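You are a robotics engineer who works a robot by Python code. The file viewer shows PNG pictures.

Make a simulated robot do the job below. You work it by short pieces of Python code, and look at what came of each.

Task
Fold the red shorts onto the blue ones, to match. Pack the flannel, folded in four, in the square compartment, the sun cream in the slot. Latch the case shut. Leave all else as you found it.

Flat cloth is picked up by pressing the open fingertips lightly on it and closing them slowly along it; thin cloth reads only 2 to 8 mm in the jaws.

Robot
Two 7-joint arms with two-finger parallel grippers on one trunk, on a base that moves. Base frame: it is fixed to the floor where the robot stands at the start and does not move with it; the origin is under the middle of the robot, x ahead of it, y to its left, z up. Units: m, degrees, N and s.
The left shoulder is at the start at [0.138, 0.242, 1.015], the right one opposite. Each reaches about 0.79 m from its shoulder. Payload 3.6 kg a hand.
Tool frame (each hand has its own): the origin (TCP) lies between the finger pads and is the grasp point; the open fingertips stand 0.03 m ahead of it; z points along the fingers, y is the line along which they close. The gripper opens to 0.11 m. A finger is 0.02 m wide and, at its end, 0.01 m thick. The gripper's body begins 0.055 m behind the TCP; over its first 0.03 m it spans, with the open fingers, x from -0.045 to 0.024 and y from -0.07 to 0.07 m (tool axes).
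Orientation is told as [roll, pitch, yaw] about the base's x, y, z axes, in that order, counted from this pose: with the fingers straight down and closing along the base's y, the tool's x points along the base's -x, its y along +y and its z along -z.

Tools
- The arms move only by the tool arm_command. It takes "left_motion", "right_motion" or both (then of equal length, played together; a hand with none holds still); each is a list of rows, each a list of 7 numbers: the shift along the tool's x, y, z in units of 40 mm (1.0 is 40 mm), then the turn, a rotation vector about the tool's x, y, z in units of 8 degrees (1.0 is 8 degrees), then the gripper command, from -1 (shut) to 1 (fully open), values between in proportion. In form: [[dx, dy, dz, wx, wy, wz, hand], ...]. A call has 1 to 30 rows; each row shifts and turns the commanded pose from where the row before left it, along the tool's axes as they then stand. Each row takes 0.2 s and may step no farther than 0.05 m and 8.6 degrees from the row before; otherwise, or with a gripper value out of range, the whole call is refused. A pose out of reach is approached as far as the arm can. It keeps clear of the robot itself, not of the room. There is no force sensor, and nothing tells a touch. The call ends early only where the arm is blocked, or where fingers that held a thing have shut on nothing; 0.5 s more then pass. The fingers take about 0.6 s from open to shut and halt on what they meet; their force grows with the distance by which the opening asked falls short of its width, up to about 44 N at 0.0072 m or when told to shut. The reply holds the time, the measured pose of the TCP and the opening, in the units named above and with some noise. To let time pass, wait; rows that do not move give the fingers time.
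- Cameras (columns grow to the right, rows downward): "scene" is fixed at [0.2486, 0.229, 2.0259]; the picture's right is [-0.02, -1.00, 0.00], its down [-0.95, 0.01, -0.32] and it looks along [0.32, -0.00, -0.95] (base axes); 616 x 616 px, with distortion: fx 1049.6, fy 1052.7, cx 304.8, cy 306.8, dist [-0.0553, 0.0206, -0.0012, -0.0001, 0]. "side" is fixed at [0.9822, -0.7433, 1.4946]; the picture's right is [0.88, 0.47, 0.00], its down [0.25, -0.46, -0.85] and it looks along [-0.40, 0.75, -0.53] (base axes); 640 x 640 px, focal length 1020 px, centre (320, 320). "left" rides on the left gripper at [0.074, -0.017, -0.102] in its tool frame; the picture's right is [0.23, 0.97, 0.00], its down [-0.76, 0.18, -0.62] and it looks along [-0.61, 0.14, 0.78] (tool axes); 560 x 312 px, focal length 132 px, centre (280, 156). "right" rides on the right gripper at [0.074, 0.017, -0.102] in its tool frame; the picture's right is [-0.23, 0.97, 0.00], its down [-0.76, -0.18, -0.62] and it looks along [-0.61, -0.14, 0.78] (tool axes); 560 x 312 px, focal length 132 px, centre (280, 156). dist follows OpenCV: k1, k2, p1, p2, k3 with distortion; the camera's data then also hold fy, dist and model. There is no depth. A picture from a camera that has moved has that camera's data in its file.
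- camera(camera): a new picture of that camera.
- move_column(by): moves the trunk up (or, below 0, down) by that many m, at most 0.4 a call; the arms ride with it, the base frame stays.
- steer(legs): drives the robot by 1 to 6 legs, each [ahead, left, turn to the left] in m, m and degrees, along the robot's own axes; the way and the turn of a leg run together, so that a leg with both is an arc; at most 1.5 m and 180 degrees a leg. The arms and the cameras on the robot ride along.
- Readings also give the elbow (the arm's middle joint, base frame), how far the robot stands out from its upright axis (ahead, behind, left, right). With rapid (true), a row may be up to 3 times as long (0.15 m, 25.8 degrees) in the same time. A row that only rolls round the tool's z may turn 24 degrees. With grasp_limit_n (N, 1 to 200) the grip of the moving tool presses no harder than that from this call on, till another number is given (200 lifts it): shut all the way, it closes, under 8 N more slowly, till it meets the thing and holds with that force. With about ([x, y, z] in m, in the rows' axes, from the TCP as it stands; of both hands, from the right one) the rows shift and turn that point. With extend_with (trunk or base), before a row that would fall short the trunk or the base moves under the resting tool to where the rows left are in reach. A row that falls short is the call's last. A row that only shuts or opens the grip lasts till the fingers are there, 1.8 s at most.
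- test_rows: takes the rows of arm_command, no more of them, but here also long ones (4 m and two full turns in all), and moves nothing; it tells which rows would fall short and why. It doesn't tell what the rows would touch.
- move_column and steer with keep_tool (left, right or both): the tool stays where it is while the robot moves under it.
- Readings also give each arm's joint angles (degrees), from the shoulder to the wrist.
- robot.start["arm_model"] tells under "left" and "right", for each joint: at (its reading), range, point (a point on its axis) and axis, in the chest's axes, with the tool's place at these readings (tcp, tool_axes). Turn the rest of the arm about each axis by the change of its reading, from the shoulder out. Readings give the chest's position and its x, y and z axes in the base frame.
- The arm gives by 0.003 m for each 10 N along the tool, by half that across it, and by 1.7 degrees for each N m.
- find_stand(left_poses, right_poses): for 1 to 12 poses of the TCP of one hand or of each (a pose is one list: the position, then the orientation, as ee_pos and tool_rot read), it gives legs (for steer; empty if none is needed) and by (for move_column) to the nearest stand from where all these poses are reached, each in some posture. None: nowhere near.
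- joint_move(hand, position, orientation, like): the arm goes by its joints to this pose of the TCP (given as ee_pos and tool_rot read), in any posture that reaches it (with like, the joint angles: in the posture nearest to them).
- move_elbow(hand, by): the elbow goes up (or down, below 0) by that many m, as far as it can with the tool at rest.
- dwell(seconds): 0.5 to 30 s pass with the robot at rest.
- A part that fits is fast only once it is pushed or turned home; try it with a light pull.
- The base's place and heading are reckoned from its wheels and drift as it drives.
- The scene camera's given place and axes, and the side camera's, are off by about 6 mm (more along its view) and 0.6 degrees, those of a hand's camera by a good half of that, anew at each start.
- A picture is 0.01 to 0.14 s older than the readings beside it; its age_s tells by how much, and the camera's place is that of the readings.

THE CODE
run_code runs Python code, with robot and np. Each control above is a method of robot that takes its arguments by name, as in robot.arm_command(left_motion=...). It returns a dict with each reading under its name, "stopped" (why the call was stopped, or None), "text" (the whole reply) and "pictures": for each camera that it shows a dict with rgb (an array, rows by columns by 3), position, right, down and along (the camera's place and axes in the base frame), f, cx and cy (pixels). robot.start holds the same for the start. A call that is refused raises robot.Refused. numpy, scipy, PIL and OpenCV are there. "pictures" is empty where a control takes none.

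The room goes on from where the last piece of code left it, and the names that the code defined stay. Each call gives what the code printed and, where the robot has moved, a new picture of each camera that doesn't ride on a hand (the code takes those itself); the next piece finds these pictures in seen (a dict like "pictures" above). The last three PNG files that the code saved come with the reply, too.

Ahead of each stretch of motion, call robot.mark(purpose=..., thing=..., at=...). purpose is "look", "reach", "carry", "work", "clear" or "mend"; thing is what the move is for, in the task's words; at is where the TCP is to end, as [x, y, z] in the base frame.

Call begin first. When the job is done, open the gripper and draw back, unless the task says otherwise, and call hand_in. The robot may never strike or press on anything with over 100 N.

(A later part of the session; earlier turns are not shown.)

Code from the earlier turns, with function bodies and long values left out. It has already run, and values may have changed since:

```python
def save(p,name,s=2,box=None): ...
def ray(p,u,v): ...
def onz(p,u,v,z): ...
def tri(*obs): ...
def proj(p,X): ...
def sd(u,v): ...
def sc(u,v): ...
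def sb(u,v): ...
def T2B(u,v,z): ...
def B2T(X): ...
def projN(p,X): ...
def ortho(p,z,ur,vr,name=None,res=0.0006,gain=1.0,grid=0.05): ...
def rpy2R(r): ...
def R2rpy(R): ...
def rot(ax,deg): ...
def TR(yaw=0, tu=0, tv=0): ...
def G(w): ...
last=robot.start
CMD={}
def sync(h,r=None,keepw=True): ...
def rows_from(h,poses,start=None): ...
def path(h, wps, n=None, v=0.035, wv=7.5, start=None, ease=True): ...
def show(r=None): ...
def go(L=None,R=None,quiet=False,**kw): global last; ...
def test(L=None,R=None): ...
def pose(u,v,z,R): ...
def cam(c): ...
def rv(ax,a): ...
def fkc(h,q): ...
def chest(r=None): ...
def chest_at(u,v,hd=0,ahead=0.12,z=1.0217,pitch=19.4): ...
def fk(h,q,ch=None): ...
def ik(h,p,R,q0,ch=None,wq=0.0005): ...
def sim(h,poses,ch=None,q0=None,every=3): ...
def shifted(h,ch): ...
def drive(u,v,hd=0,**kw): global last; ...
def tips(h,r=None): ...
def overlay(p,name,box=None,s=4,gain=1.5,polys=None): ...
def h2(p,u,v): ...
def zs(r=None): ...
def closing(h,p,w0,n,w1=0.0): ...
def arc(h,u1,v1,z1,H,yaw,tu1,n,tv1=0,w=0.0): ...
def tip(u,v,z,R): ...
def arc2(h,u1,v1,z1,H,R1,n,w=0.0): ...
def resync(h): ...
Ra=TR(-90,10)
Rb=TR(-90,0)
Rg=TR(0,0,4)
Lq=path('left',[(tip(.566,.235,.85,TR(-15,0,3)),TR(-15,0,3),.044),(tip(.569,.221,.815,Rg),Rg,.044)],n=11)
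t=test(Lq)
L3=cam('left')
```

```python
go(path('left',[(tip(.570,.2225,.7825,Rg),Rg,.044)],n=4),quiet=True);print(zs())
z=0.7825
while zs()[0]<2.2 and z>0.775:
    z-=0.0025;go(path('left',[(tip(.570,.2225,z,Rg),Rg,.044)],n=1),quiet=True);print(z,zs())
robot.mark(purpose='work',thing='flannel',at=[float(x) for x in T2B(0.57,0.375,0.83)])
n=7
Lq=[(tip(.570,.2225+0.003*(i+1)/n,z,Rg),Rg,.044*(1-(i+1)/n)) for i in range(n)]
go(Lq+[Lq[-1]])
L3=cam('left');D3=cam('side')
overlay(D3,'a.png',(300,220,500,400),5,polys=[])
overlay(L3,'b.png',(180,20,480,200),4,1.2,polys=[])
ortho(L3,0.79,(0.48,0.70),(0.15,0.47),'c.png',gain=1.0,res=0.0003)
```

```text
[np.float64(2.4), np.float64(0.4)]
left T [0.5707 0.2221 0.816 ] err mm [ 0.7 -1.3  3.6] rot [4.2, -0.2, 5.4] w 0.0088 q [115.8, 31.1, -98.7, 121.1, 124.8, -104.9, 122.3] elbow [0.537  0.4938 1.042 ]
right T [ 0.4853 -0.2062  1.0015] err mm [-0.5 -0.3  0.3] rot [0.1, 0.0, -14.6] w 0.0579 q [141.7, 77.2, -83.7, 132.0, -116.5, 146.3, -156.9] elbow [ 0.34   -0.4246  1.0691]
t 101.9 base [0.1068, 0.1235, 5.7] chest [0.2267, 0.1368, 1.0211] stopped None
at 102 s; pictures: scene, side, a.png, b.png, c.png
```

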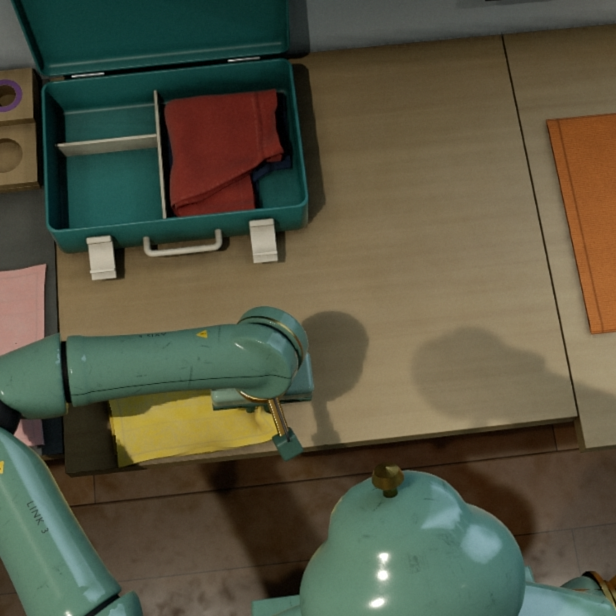

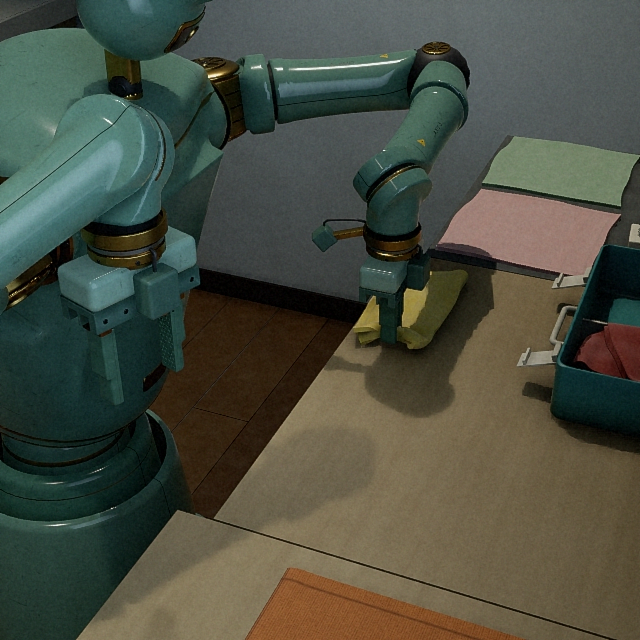

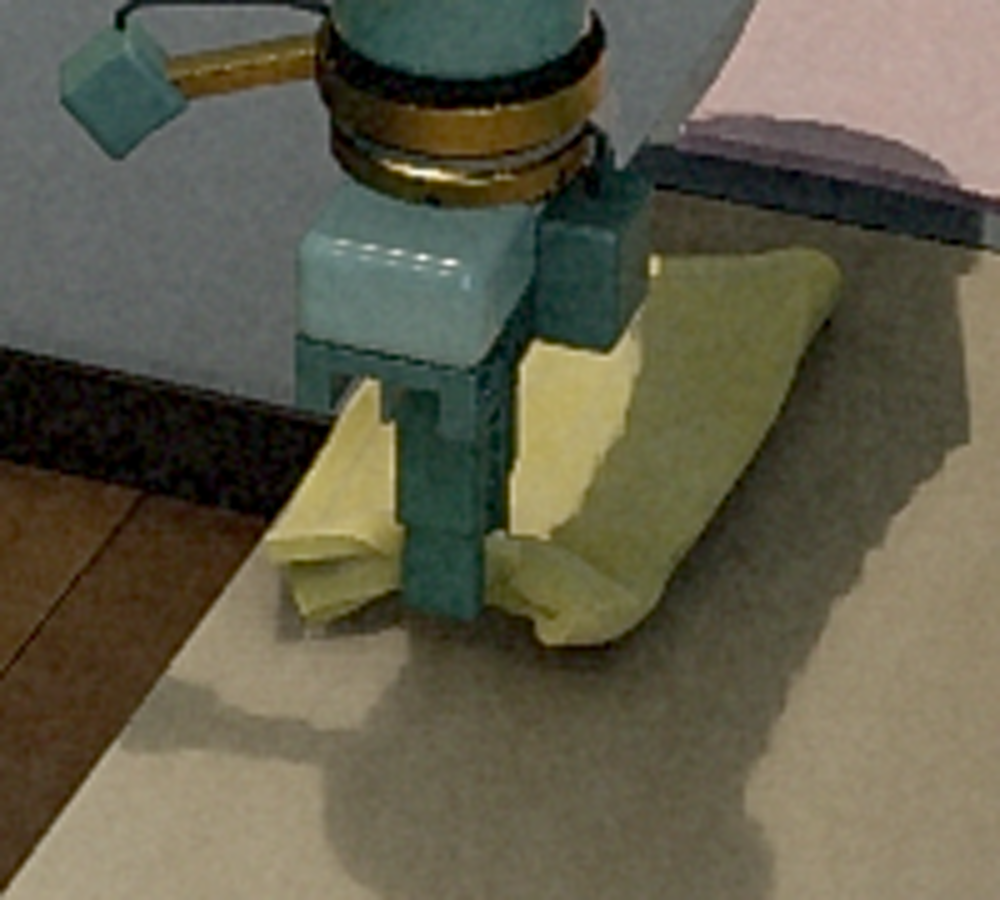

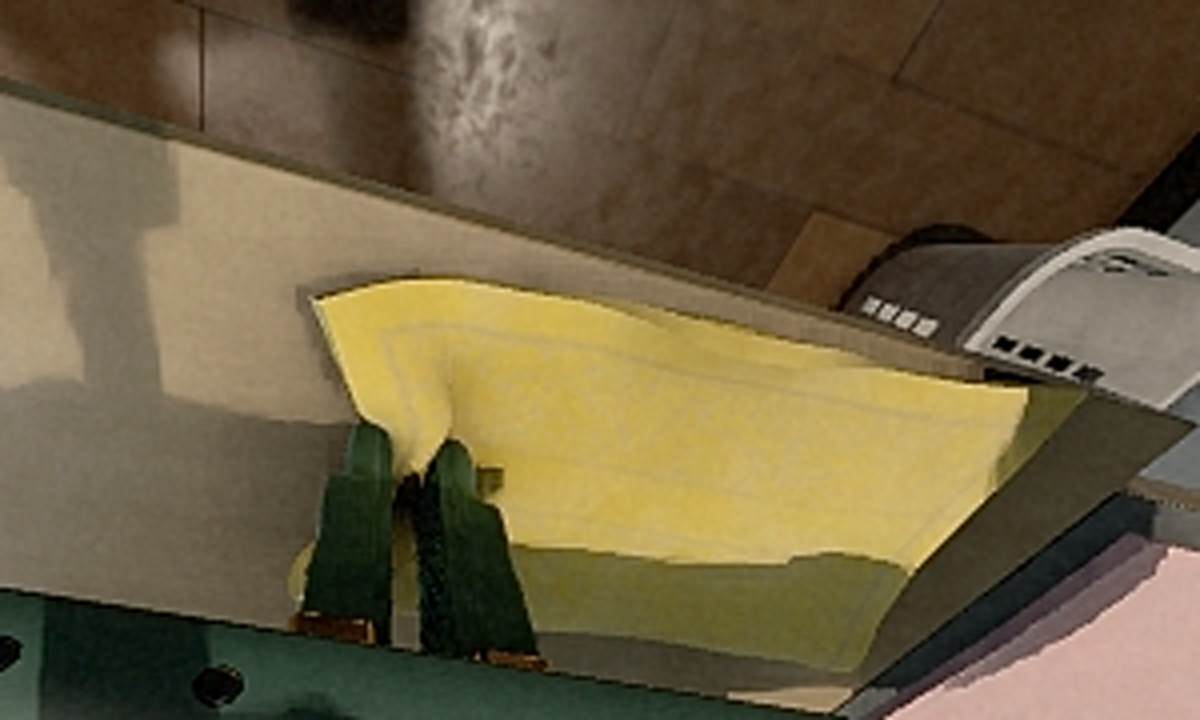

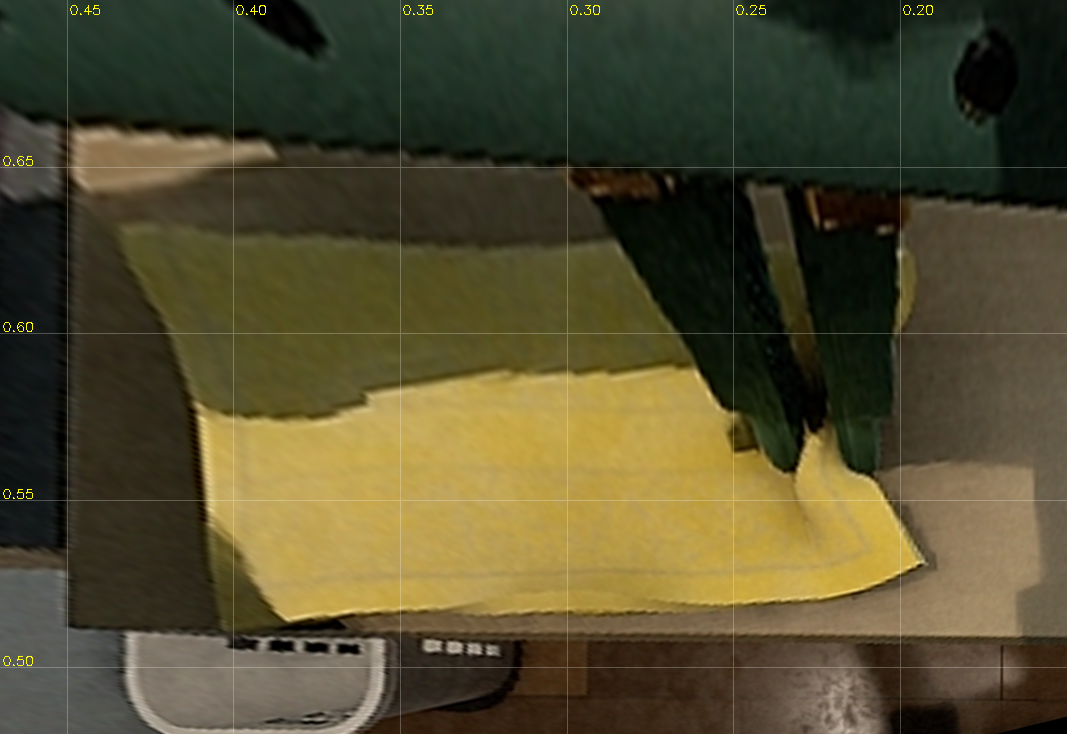

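```python
Lq=arc2('left',0.572,0.364,0.808,0.055,TR(0,0,-22),13)
t=test(Lq)
if 'every row' in t['text']:
    go(Lq)
    L3=cam('left');D3=cam('side')
    overlay(D3,'a.png',(320,190,520,370),5,polys=[])
    overlay(L3,'b.png',(130,0,430,200),4,1.2,polys=[])
    ortho(cam('scene'),0.795,(0.48,0.70),(0.2,0.5),'c.png',gain=1.3,res=0.0003)
```

```text
every row is in reach
left T [0.5719 0.3753 0.8366] err mm [-0.1  0.1  0.8] rot [-22.0, 0.1, 5.7] w 0.0074 q [102.7, 74.7, -82.8, 125.5, 129.4, -89.0, 75.1] elbow [0.366  0.6499 1.006 ]
right T [ 0.4856 -0.2059  1.0015] err mm [-0.2  0.   0.3] rot [0.0, 0.0, -14.6] w 0.0579 q [141.7, 77.2, -83.7, 132.0, -116.5, 146.3, -156.9] elbow [ 0.3397 -0.4243  1.0701]
t 105.0 base [0.1068, 0.1235, 5.7] chest [0.227, 0.1372, 1.0213] stopped None
at 105 s; pictures: scene, side, a.png, b.png, c.png
```

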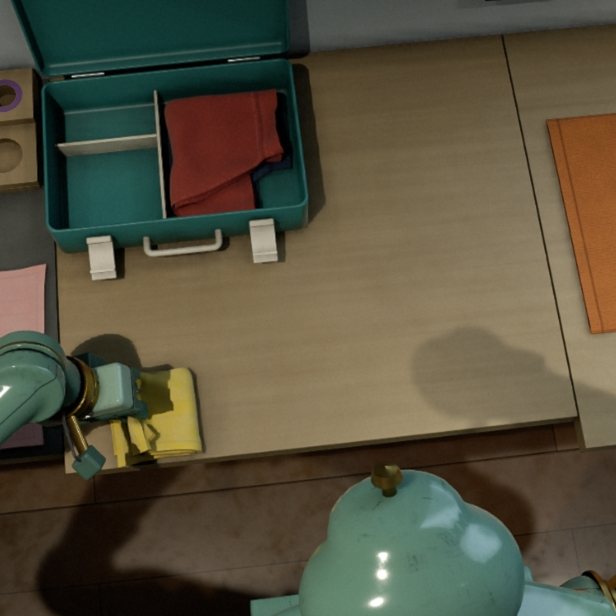

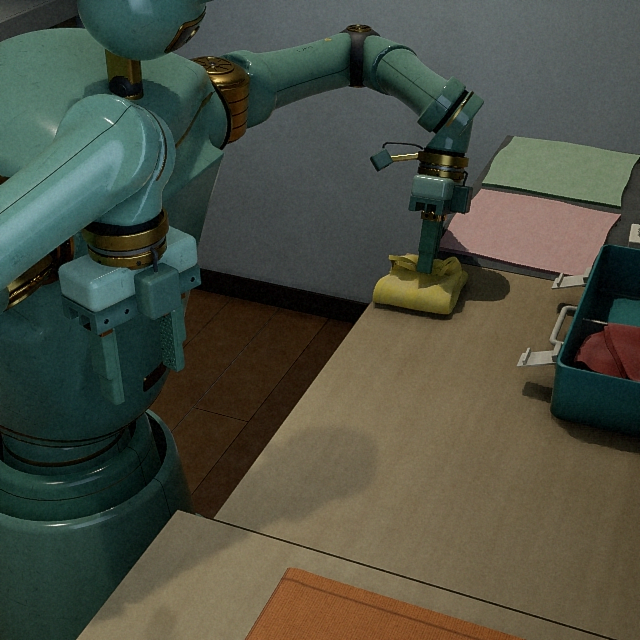

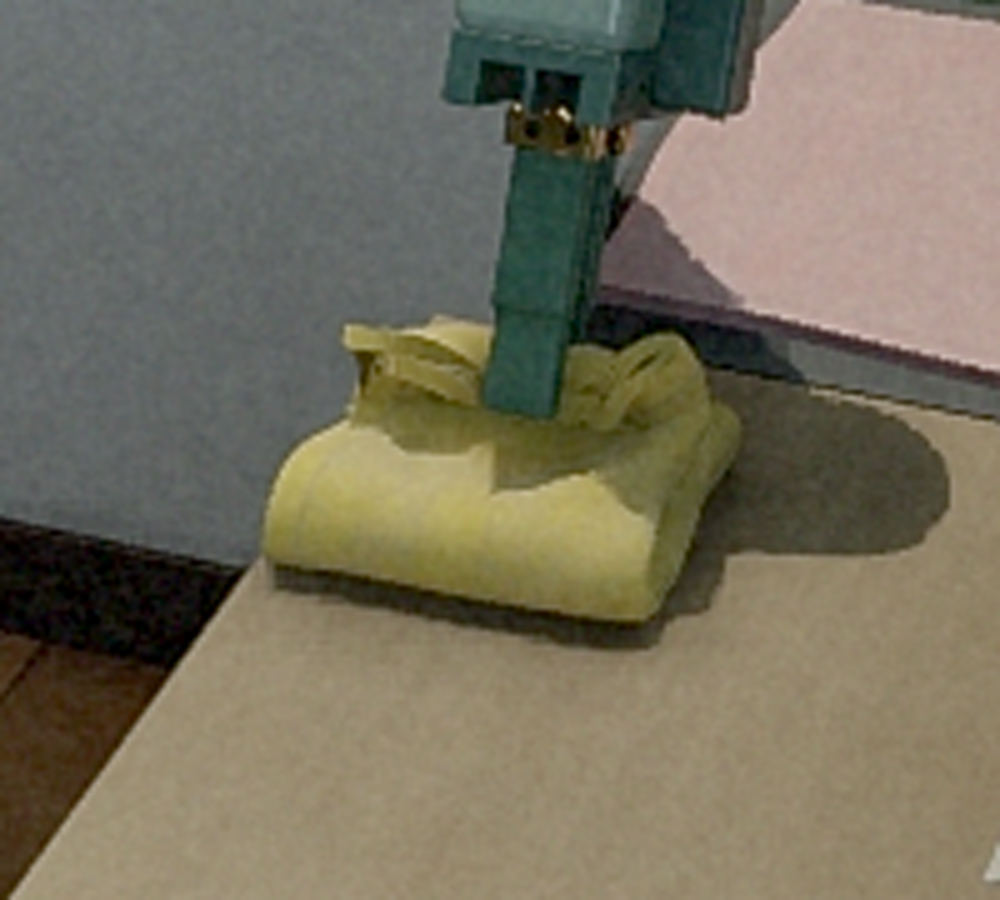

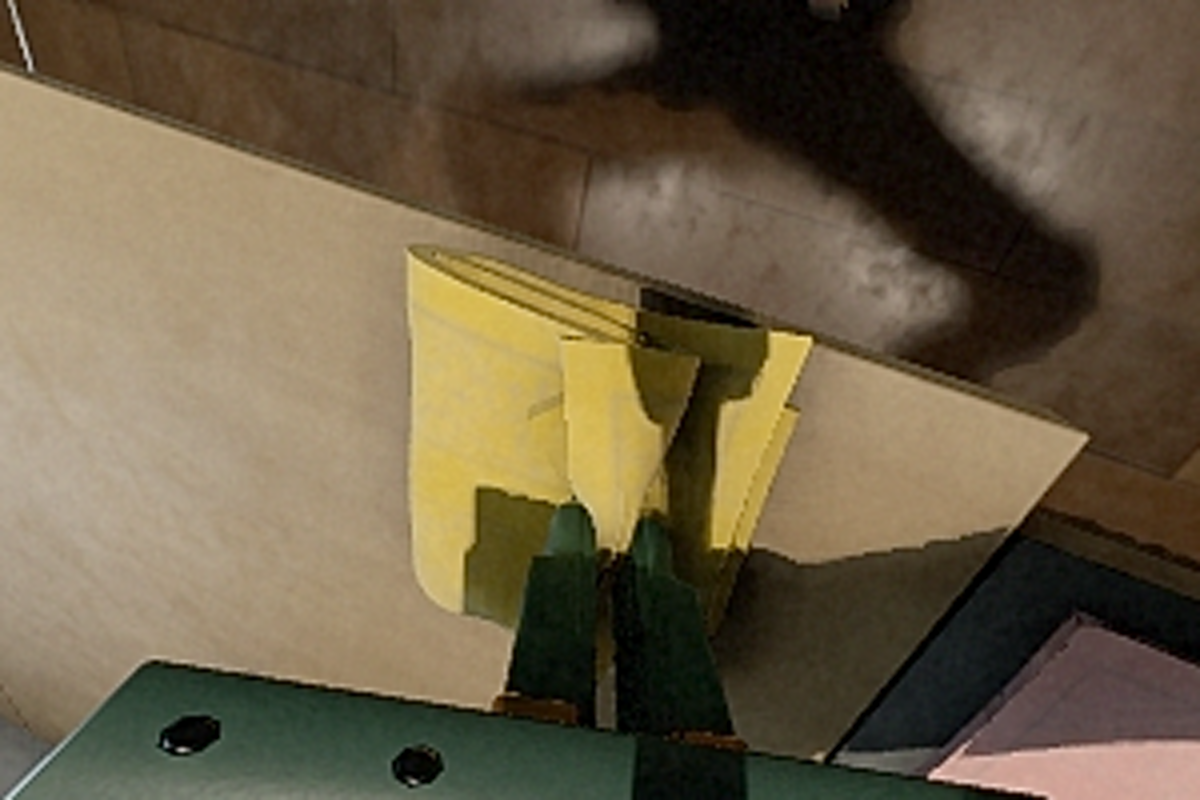

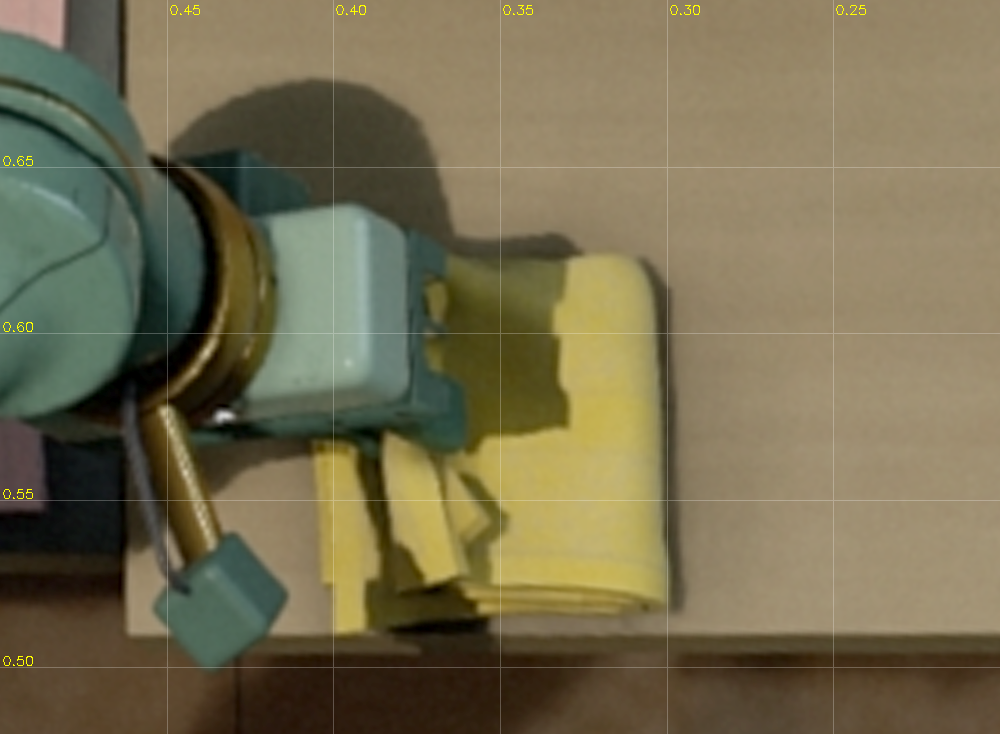

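```python
Ra=TR(0,0,-12);Rb=TR(0,0,0)
Lq=path('left',[(tip(.572,.367,.803,Ra),Ra,.022),(tip(.572,.388,.8005,TR(0,0,-3)),TR(0,0,-3),.028),(tip(.572,.426,.8005,Rb),Rb,.028)],n=9,ease=False)
Lq+=path('left',[(tip(.572,.428,.835,Rb),Rb,.035)],n=2,start=Lq[-1],ease=False)
Lq2=path('left',[(tip(.572,.395,.862,TR(0,0,4)),TR(0,0,4),.045),(tip(.570,.325,.855,TR(0,0,10)),TR(0,0,10),.05)],n=7,start=Lq[-1])
t=test(Lq+Lq2)
if 'every row' in t['text']:
    go(Lq,quiet=True)
    robot.mark(purpose='reach',thing='flannel',at=[float(x) for x in T2B(0.57,0.32,0.82)])
    go(Lq2)
    L3=cam('left');D3=cam('side')
    overlay(D3,'a.png',(320,190,520,370),5,polys=[])
    overlay(L3,'b.png',(130,0,430,200),4,1.2,polys=[])
    ortho(L3,0.795,(0.48,0.70),(0.2,0.5),'c.png',gain=1.1,res=0.0003)
```

```text
every row is in reach
left T [0.5699 0.3194 0.8847] err mm [-0.1 -0.3  0.2] rot [9.9, 0.0, 5.5] w 0.0485 q [124.2, 46.5, -94.9, 125.9, 141.7, -122.1, 120.6] elbow [0.4842 0.5633 1.0731]
right T [ 0.4858 -0.2058  1.0014] err mm [0.  0.1 0.2] rot [0.0, 0.0, -14.6] w 0.0579 q [141.7, 77.2, -83.8, 132.0, -116.5, 146.3, -156.9] elbow [ 0.3397 -0.4243  1.0701]
t 109.3 base [0.1068, 0.1235, 5.7] chest [0.2271, 0.1371, 1.0212] stopped None
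at 109 s; pictures: scene, side, a.png, b.png, c.png
```

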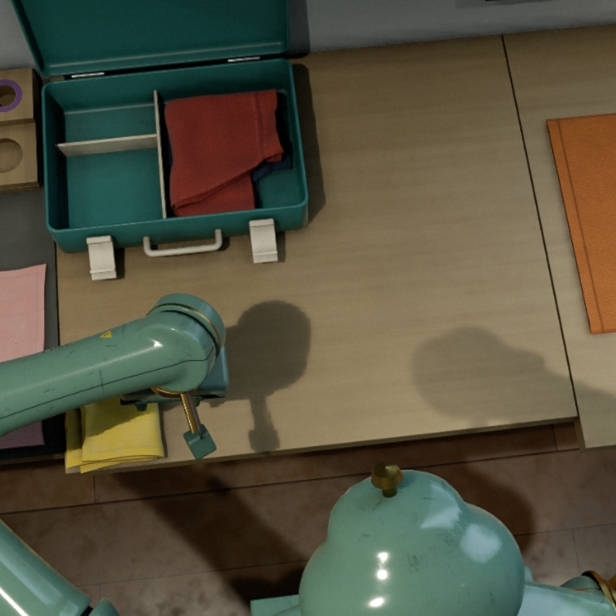

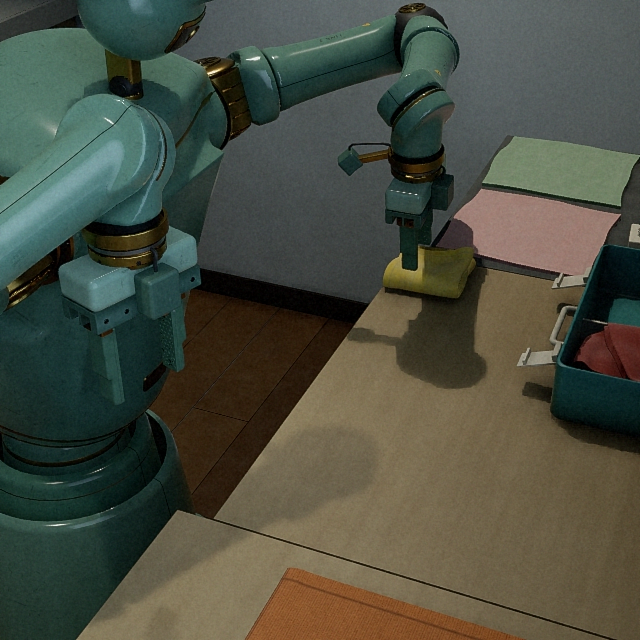

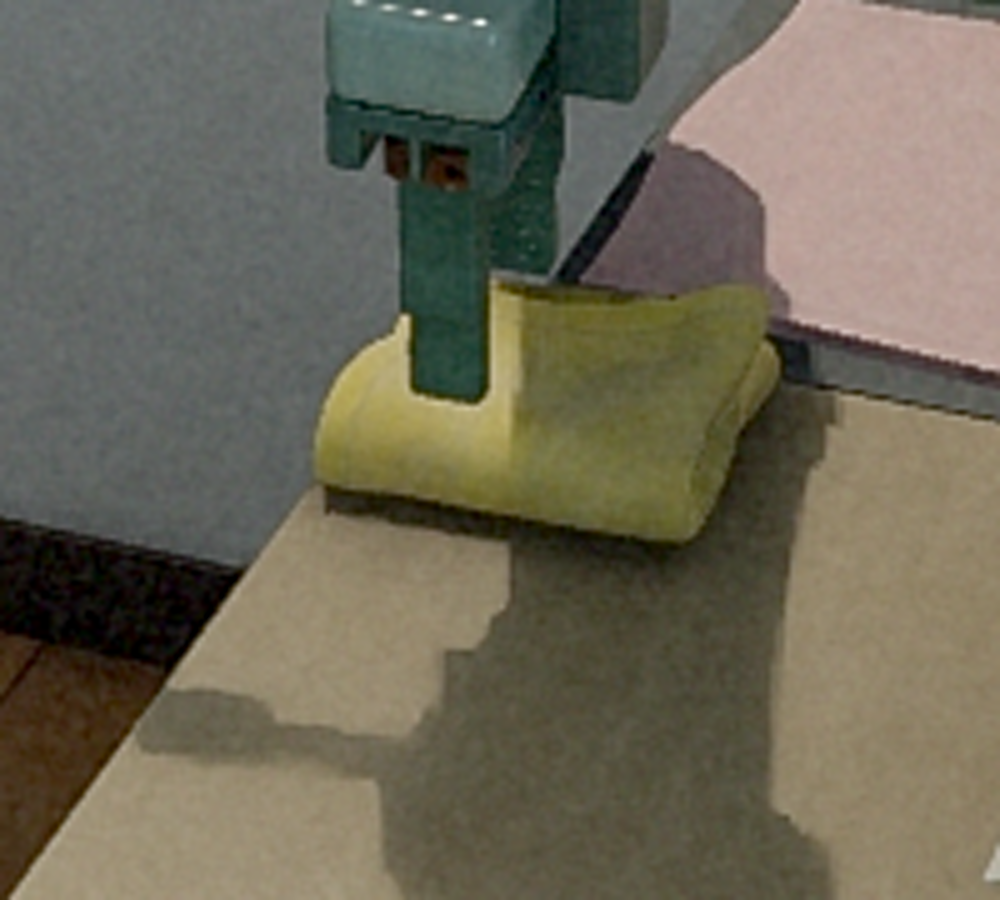

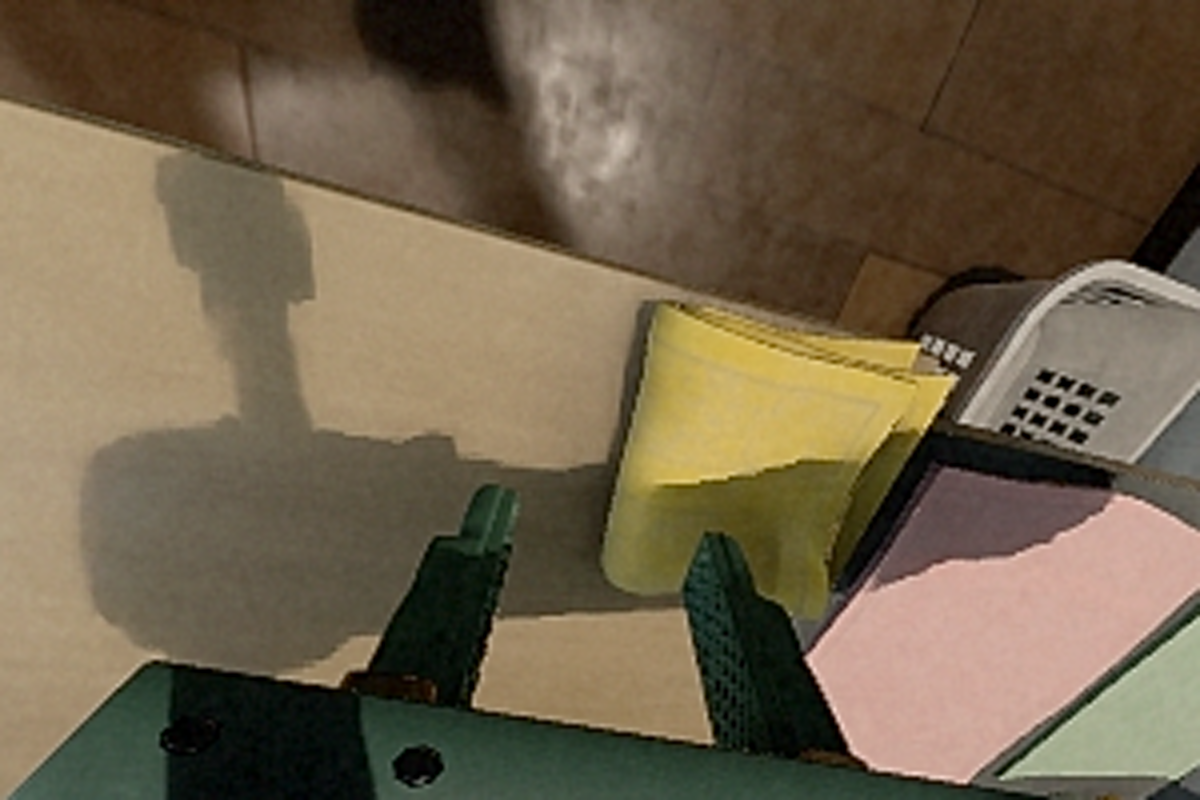

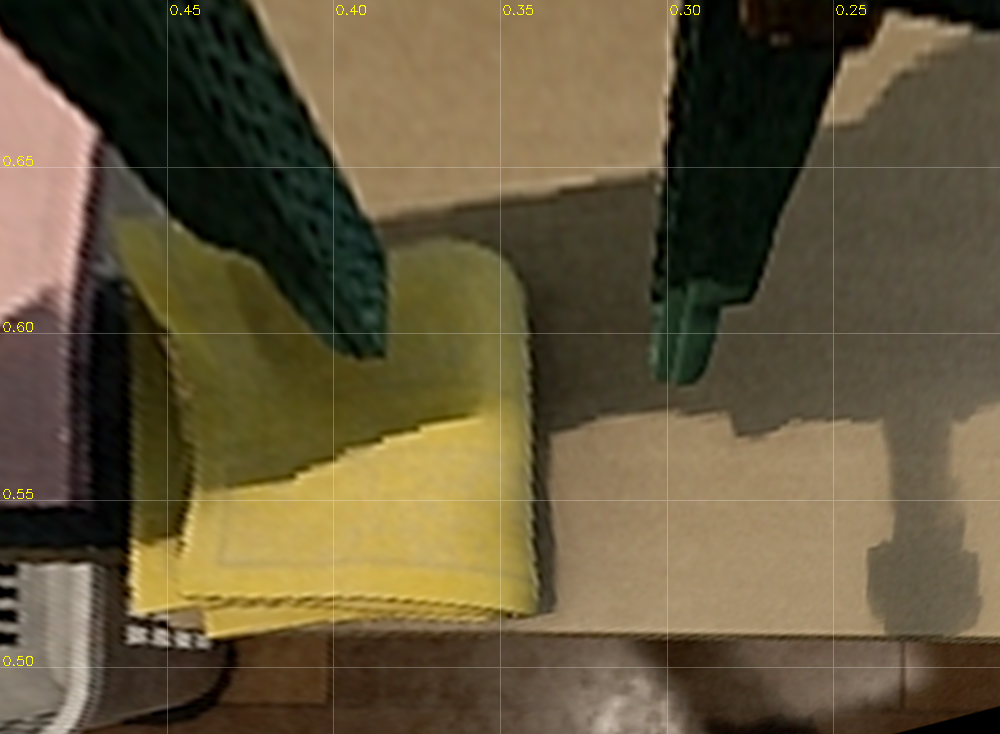

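```python
S6=cam('scene')
ortho(S6,0.797,(0.48,0.70),(0.28,0.52),'a.png',gain=1.3,res=0.0003)
for k,o in {'top corner':((L3,130+912/4,378/4),(S6,83,458)),'inner corner':((L3,130+955/4,376/4),(S6,65.5,472))}.items():
    X,e=tri(*o);print(k,B2T(X),np.round(e,4))
```

```text
top corner [0.5216 0.4384 0.8013] [0.0023 0.0023]
inner corner [0.5139 0.4624 0.7921] [0.0025 0.0025]
at 109 s; pictures: a.png
```

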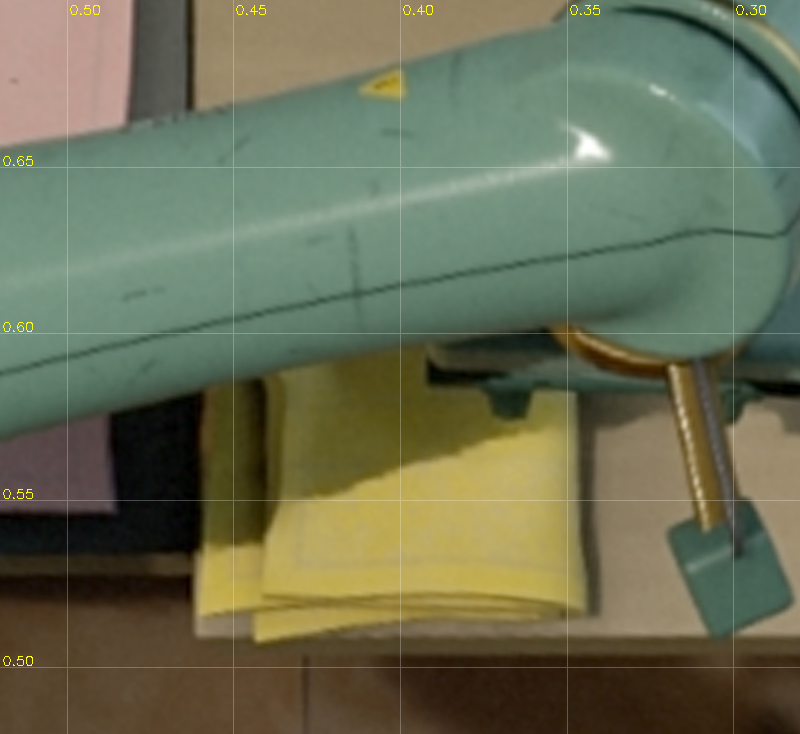

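```python
Rg=TR(0,0,10)
go(path('left',[(tip(.570,.352,.83,Rg),Rg,.048),(tip(.570,.357,.787,Rg),Rg,.048)],n=6),quiet=True);print(zs())
z=0.787
while zs()[0]<1.8 and z>0.779:
    z-=0.0025;go(path('left',[(tip(.570,.357,z,Rg),Rg,.048)],n=1),quiet=True);print(z,zs())
n=8;Lq=[]
for i in range(n):
    k=(i+1)/n;Q=TR(0,0,10+8*k)
    Lq.append((tip(.570,.357+0.006*k,z+0.0005*k,Q),Q,.048*(1-k)))
go(Lq+[Lq[-1]])
L3=cam('left');D3=cam('side')
overlay(D3,'a.png',(320,190,520,370),5,polys=[])
overlay(L3,'b.png',(130,0,430,200),4,1.2,polys=[])
```

```text
[np.float64(2.0), np.float64(0.3)]
left T [0.5705 0.3528 0.8203] err mm [ 0.5 -0.9  4.3] rot [17.9, -0.2, 5.5] w 0.0086 q [117.3, 47.8, -101.8, 127.3, 130.0, -123.7, 121.8] elbow [0.4857 0.569  1.0412]
right T [ 0.4852 -0.2064  1.0012] err mm [-0.6 -0.4  0. ] rot [0.1, 0.0, -14.6] w 0.0579 q [141.6, 77.2, -83.8, 132.0, -116.5, 146.2, -156.9] elbow [ 0.3397 -0.4243  1.0701]
t 112.7 base [0.1068, 0.1235, 5.7] chest [0.2266, 0.1363, 1.0215] stopped None
at 113 s; pictures: scene, side, a.png, b.png
```

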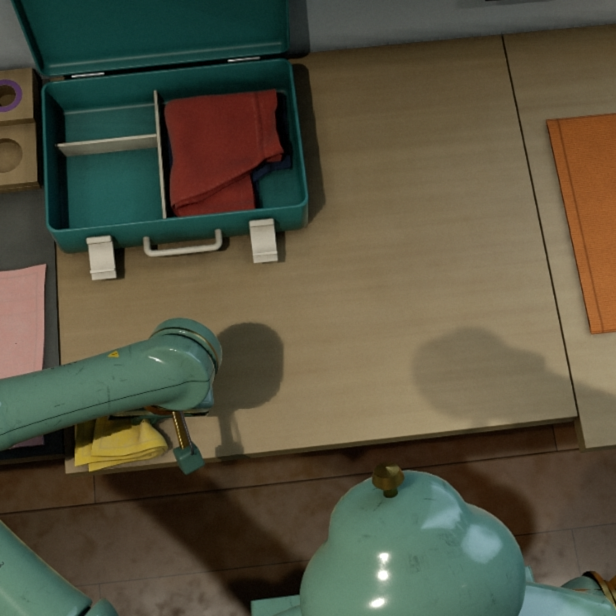

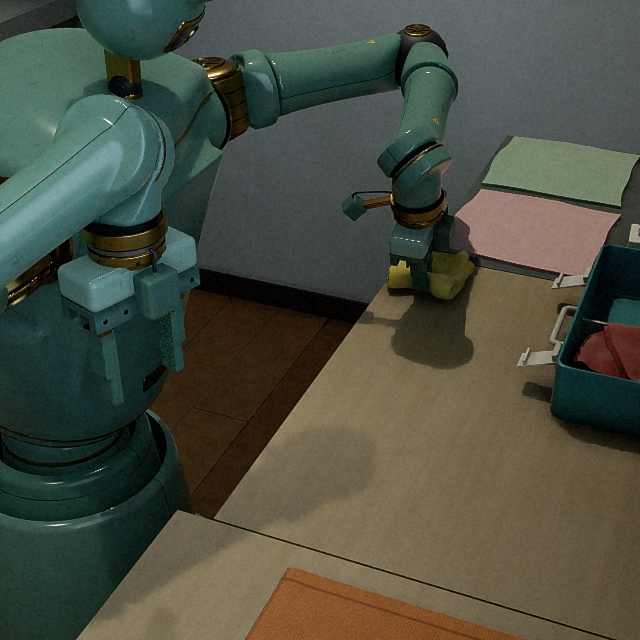

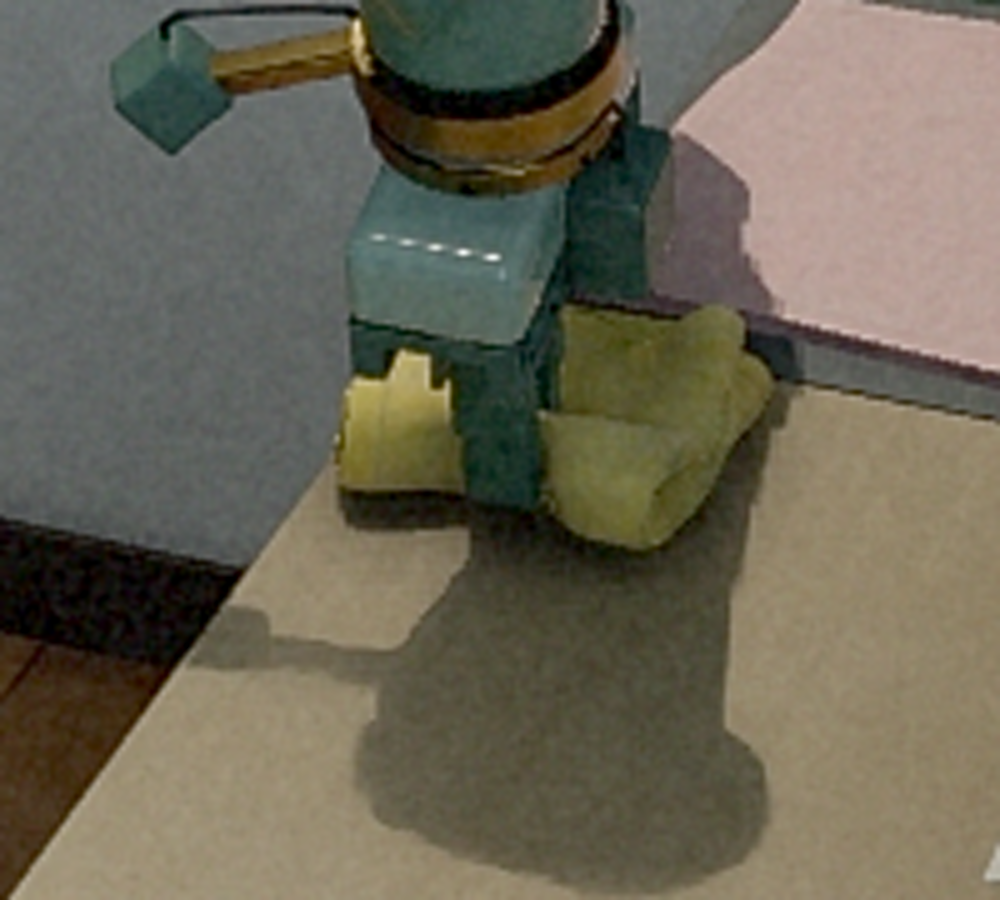

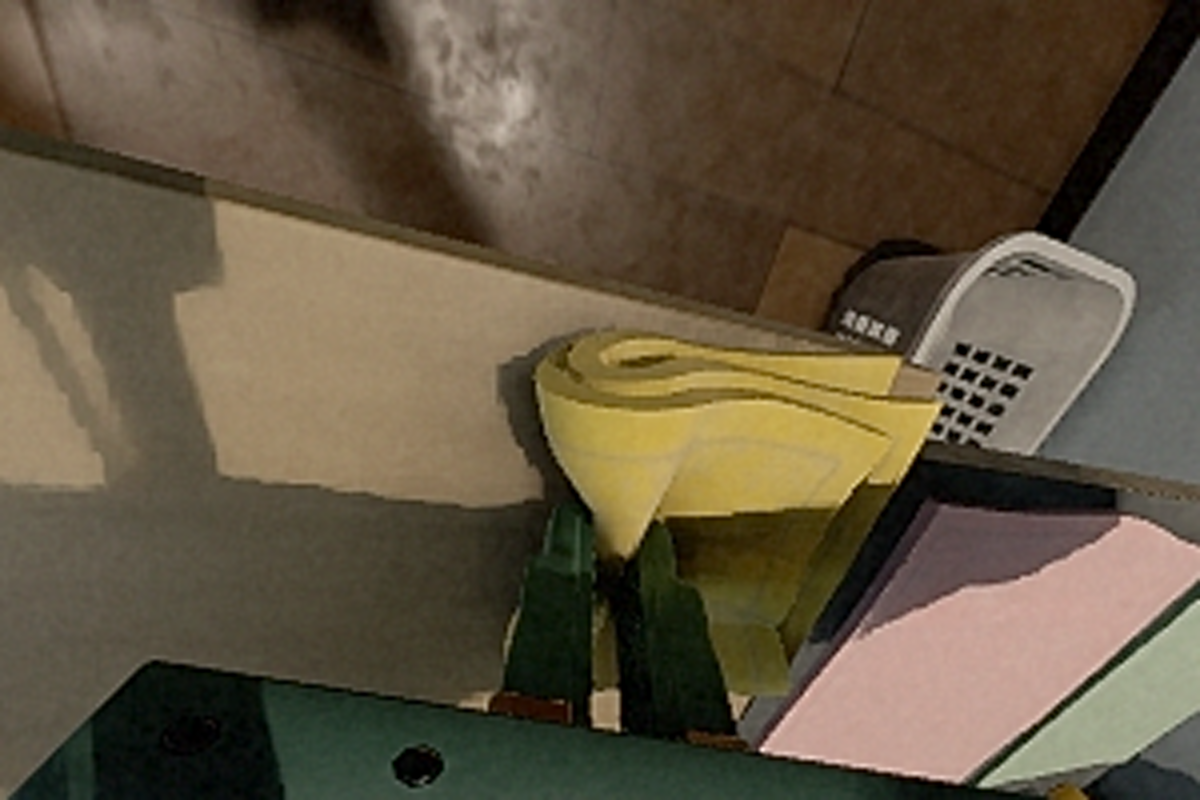

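```python
robot.mark(purpose='carry',thing='flannel',at=[float(x) for x in T2B(0.863,0.34,0.83)])
Rg=TR(0,0,18);Ra=TR(0,0,24)
go(path('left',[(tip(.572,.36,.84,Rg),Rg,0.0),(tip(.64,.325,.955,Ra),Ra,0.0)],v=0.024),quiet=True)
L3=cam('left');D3=cam('side');S6=cam('scene');r3=last
tp=B2T(CMD['left'][0]+CMD['left'][1][:,2]*0.03);print(tp,last['left_gripper_width'])
overlay(D3,'a.png',(380,120,580,300),5,polys=[])
overlay(L3,'b.png',(130,0,430,200),4,1.2,polys=[])
```

```text
[0.64  0.325 0.955] 0.0083
at 116 s; pictures: scene, side, a.png, b.png
```

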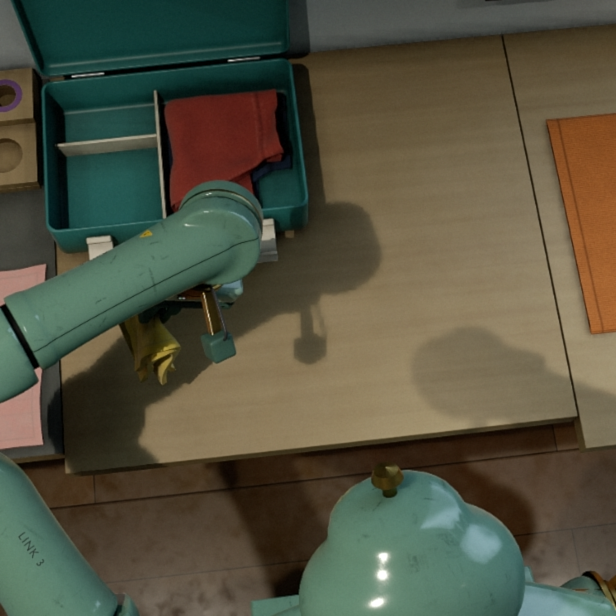

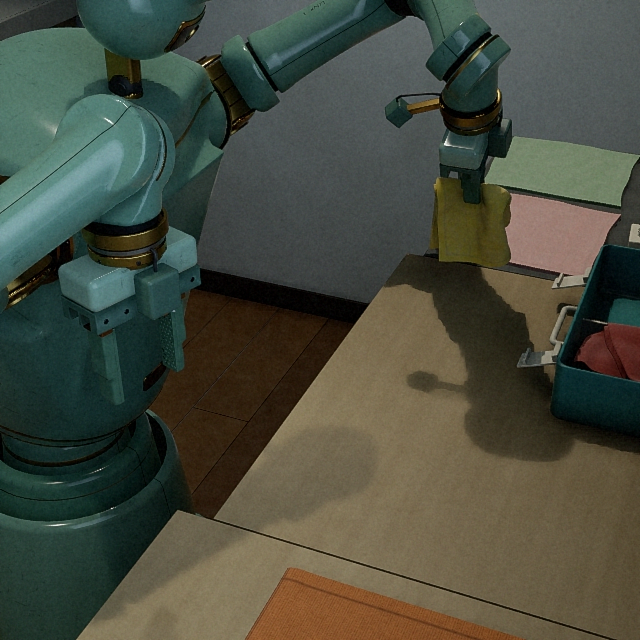

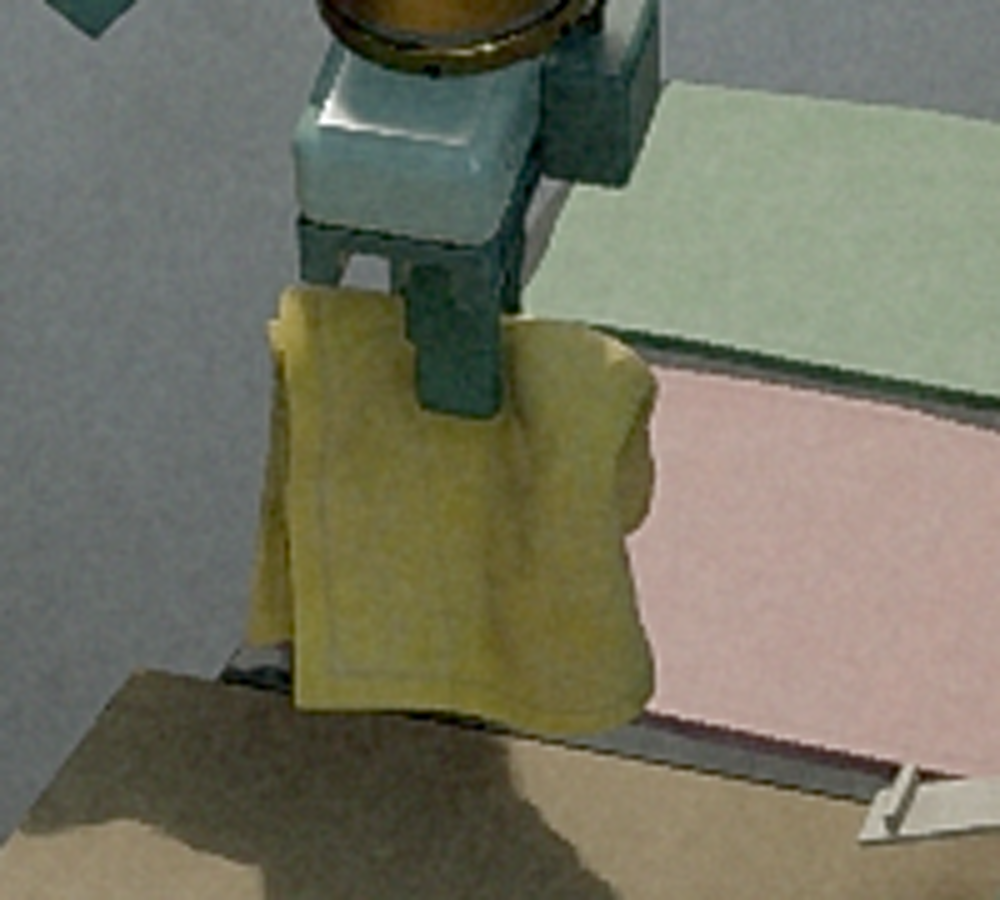

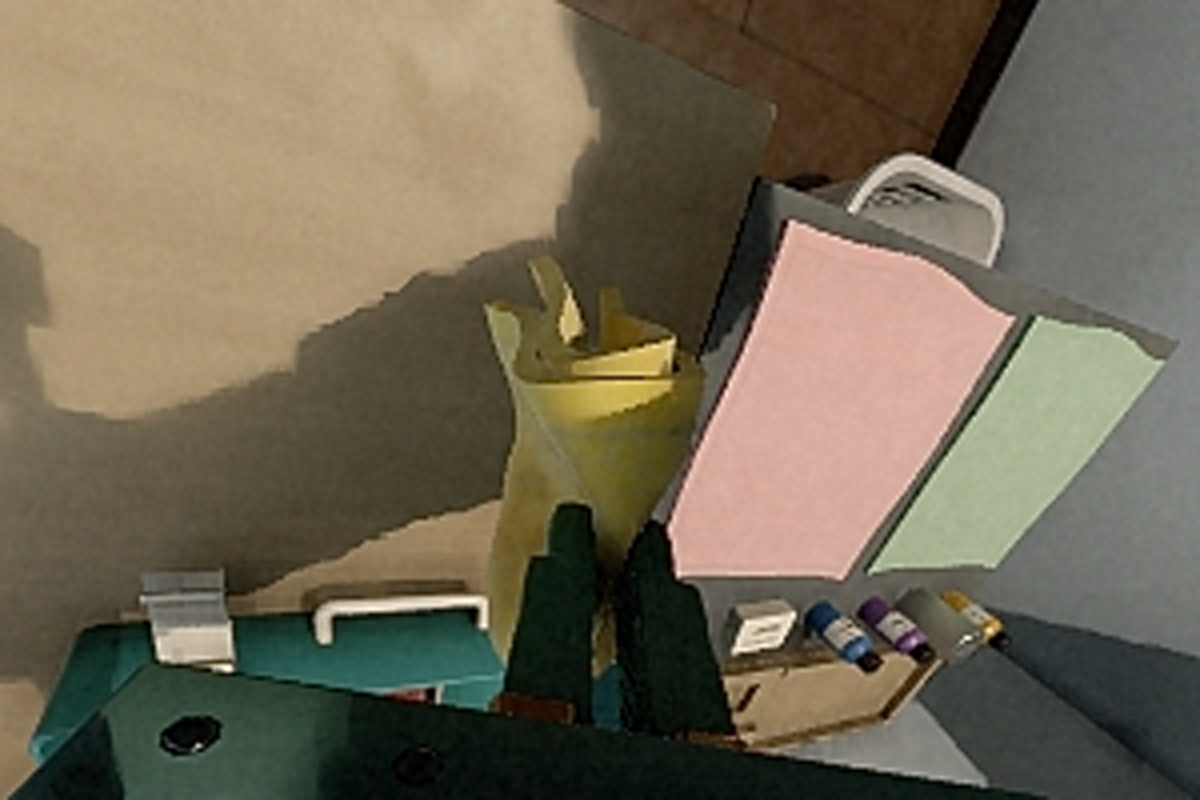

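```python
for k,o in {'bottom layer':((D3,380+297/5-.4,120+707/5-.4),(L3,130+487/4-.4,305/4-.4)),'2nd':((D3,380+252/5-.4,120+640/5-.4),(L3,130+538/4-.4,258/4-.4)),'3rd':((D3,380+252/5-.4,120+640/5-.4),(L3,130+608/4-.4,288/4-.4))}.items():
    X,e=tri(*o);print(k,B2T(X),B2T(X)-tp,np.round(e,4))
drive(0.225,0.185)
Ra=TR(0,0,30)
Lq=path('left',[(tip(.863,.385,.955,Ra),Ra,0.0)],v=0.025)
t=test(Lq)
if 'every row' in t['text']:
    go(Lq)
    L3=cam('left');S6=cam('scene')
    overlay(L3,'b.png',None,2,1.2,polys=[])
    ortho(L3,0.86,(0.75,1.03),(0.2,0.5),'a.png',gain=1.6,res=0.0003)
    save(L3,'c.png',8,(300,110,460,220))
```

```text
bottom layer [0.601  0.3097 0.8614] [-0.039  -0.0153 -0.0936] [0.0012 0.0012]
2nd [0.5838 0.3224 0.8713] [-0.0562 -0.0026 -0.0837] [0.0008 0.0008]
3rd [0.5826 0.351  0.8595] [-0.0574  0.026  -0.0955] [0.0078 0.0078]
left T [0.7488 0.3861 0.9822] err mm [0. 0. 0.] rot [24.0, 0.0, 5.4] w 0.0083 q [144.8, 29.1, -109.7, 101.3, 159.0, -133.6, 113.6] elbow [0.6033 0.5588 1.173 ]
right T [ 0.5927 -0.1317  1.0012] err mm [0. 0. 0.] rot [0.0, 0.0, -14.8] w 0.0579 q [141.5, 77.2, -83.8, 132.0, -116.5, 146.1, -156.8] elbow [ 0.4456 -0.3503  1.07  ]
t 118.5 base [0.2035, 0.2105, 5.7] chest [0.3271, 0.2219, 1.022] stopped None
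every row is in reach
left T [0.8625 0.3698 0.9812] err mm [-0.5 -0.2  0.2] rot [29.8, 0.0, 5.7] w 0.0083 q [135.6, 12.1, -111.7, 65.0, 153.6, -141.0, 99.0] elbow [0.6481 0.4701 1.1438]
right T [ 0.5923 -0.1319  1.0013] err mm [-0.4 -0.2  0.1] rot [0.0, 0.0, -14.8] w 0.0579 q [141.5, 77.2, -83.8, 132.0, -116.5, 146.1, -156.8] elbow [ 0.4456 -0.3503  1.07  ]
t 120.6 base [0.2033, 0.2104, 5.7] chest [0.3268, 0.2216, 1.022] stopped None
at 121 s; pictures: scene, side, b.png, a.png, c.png
```

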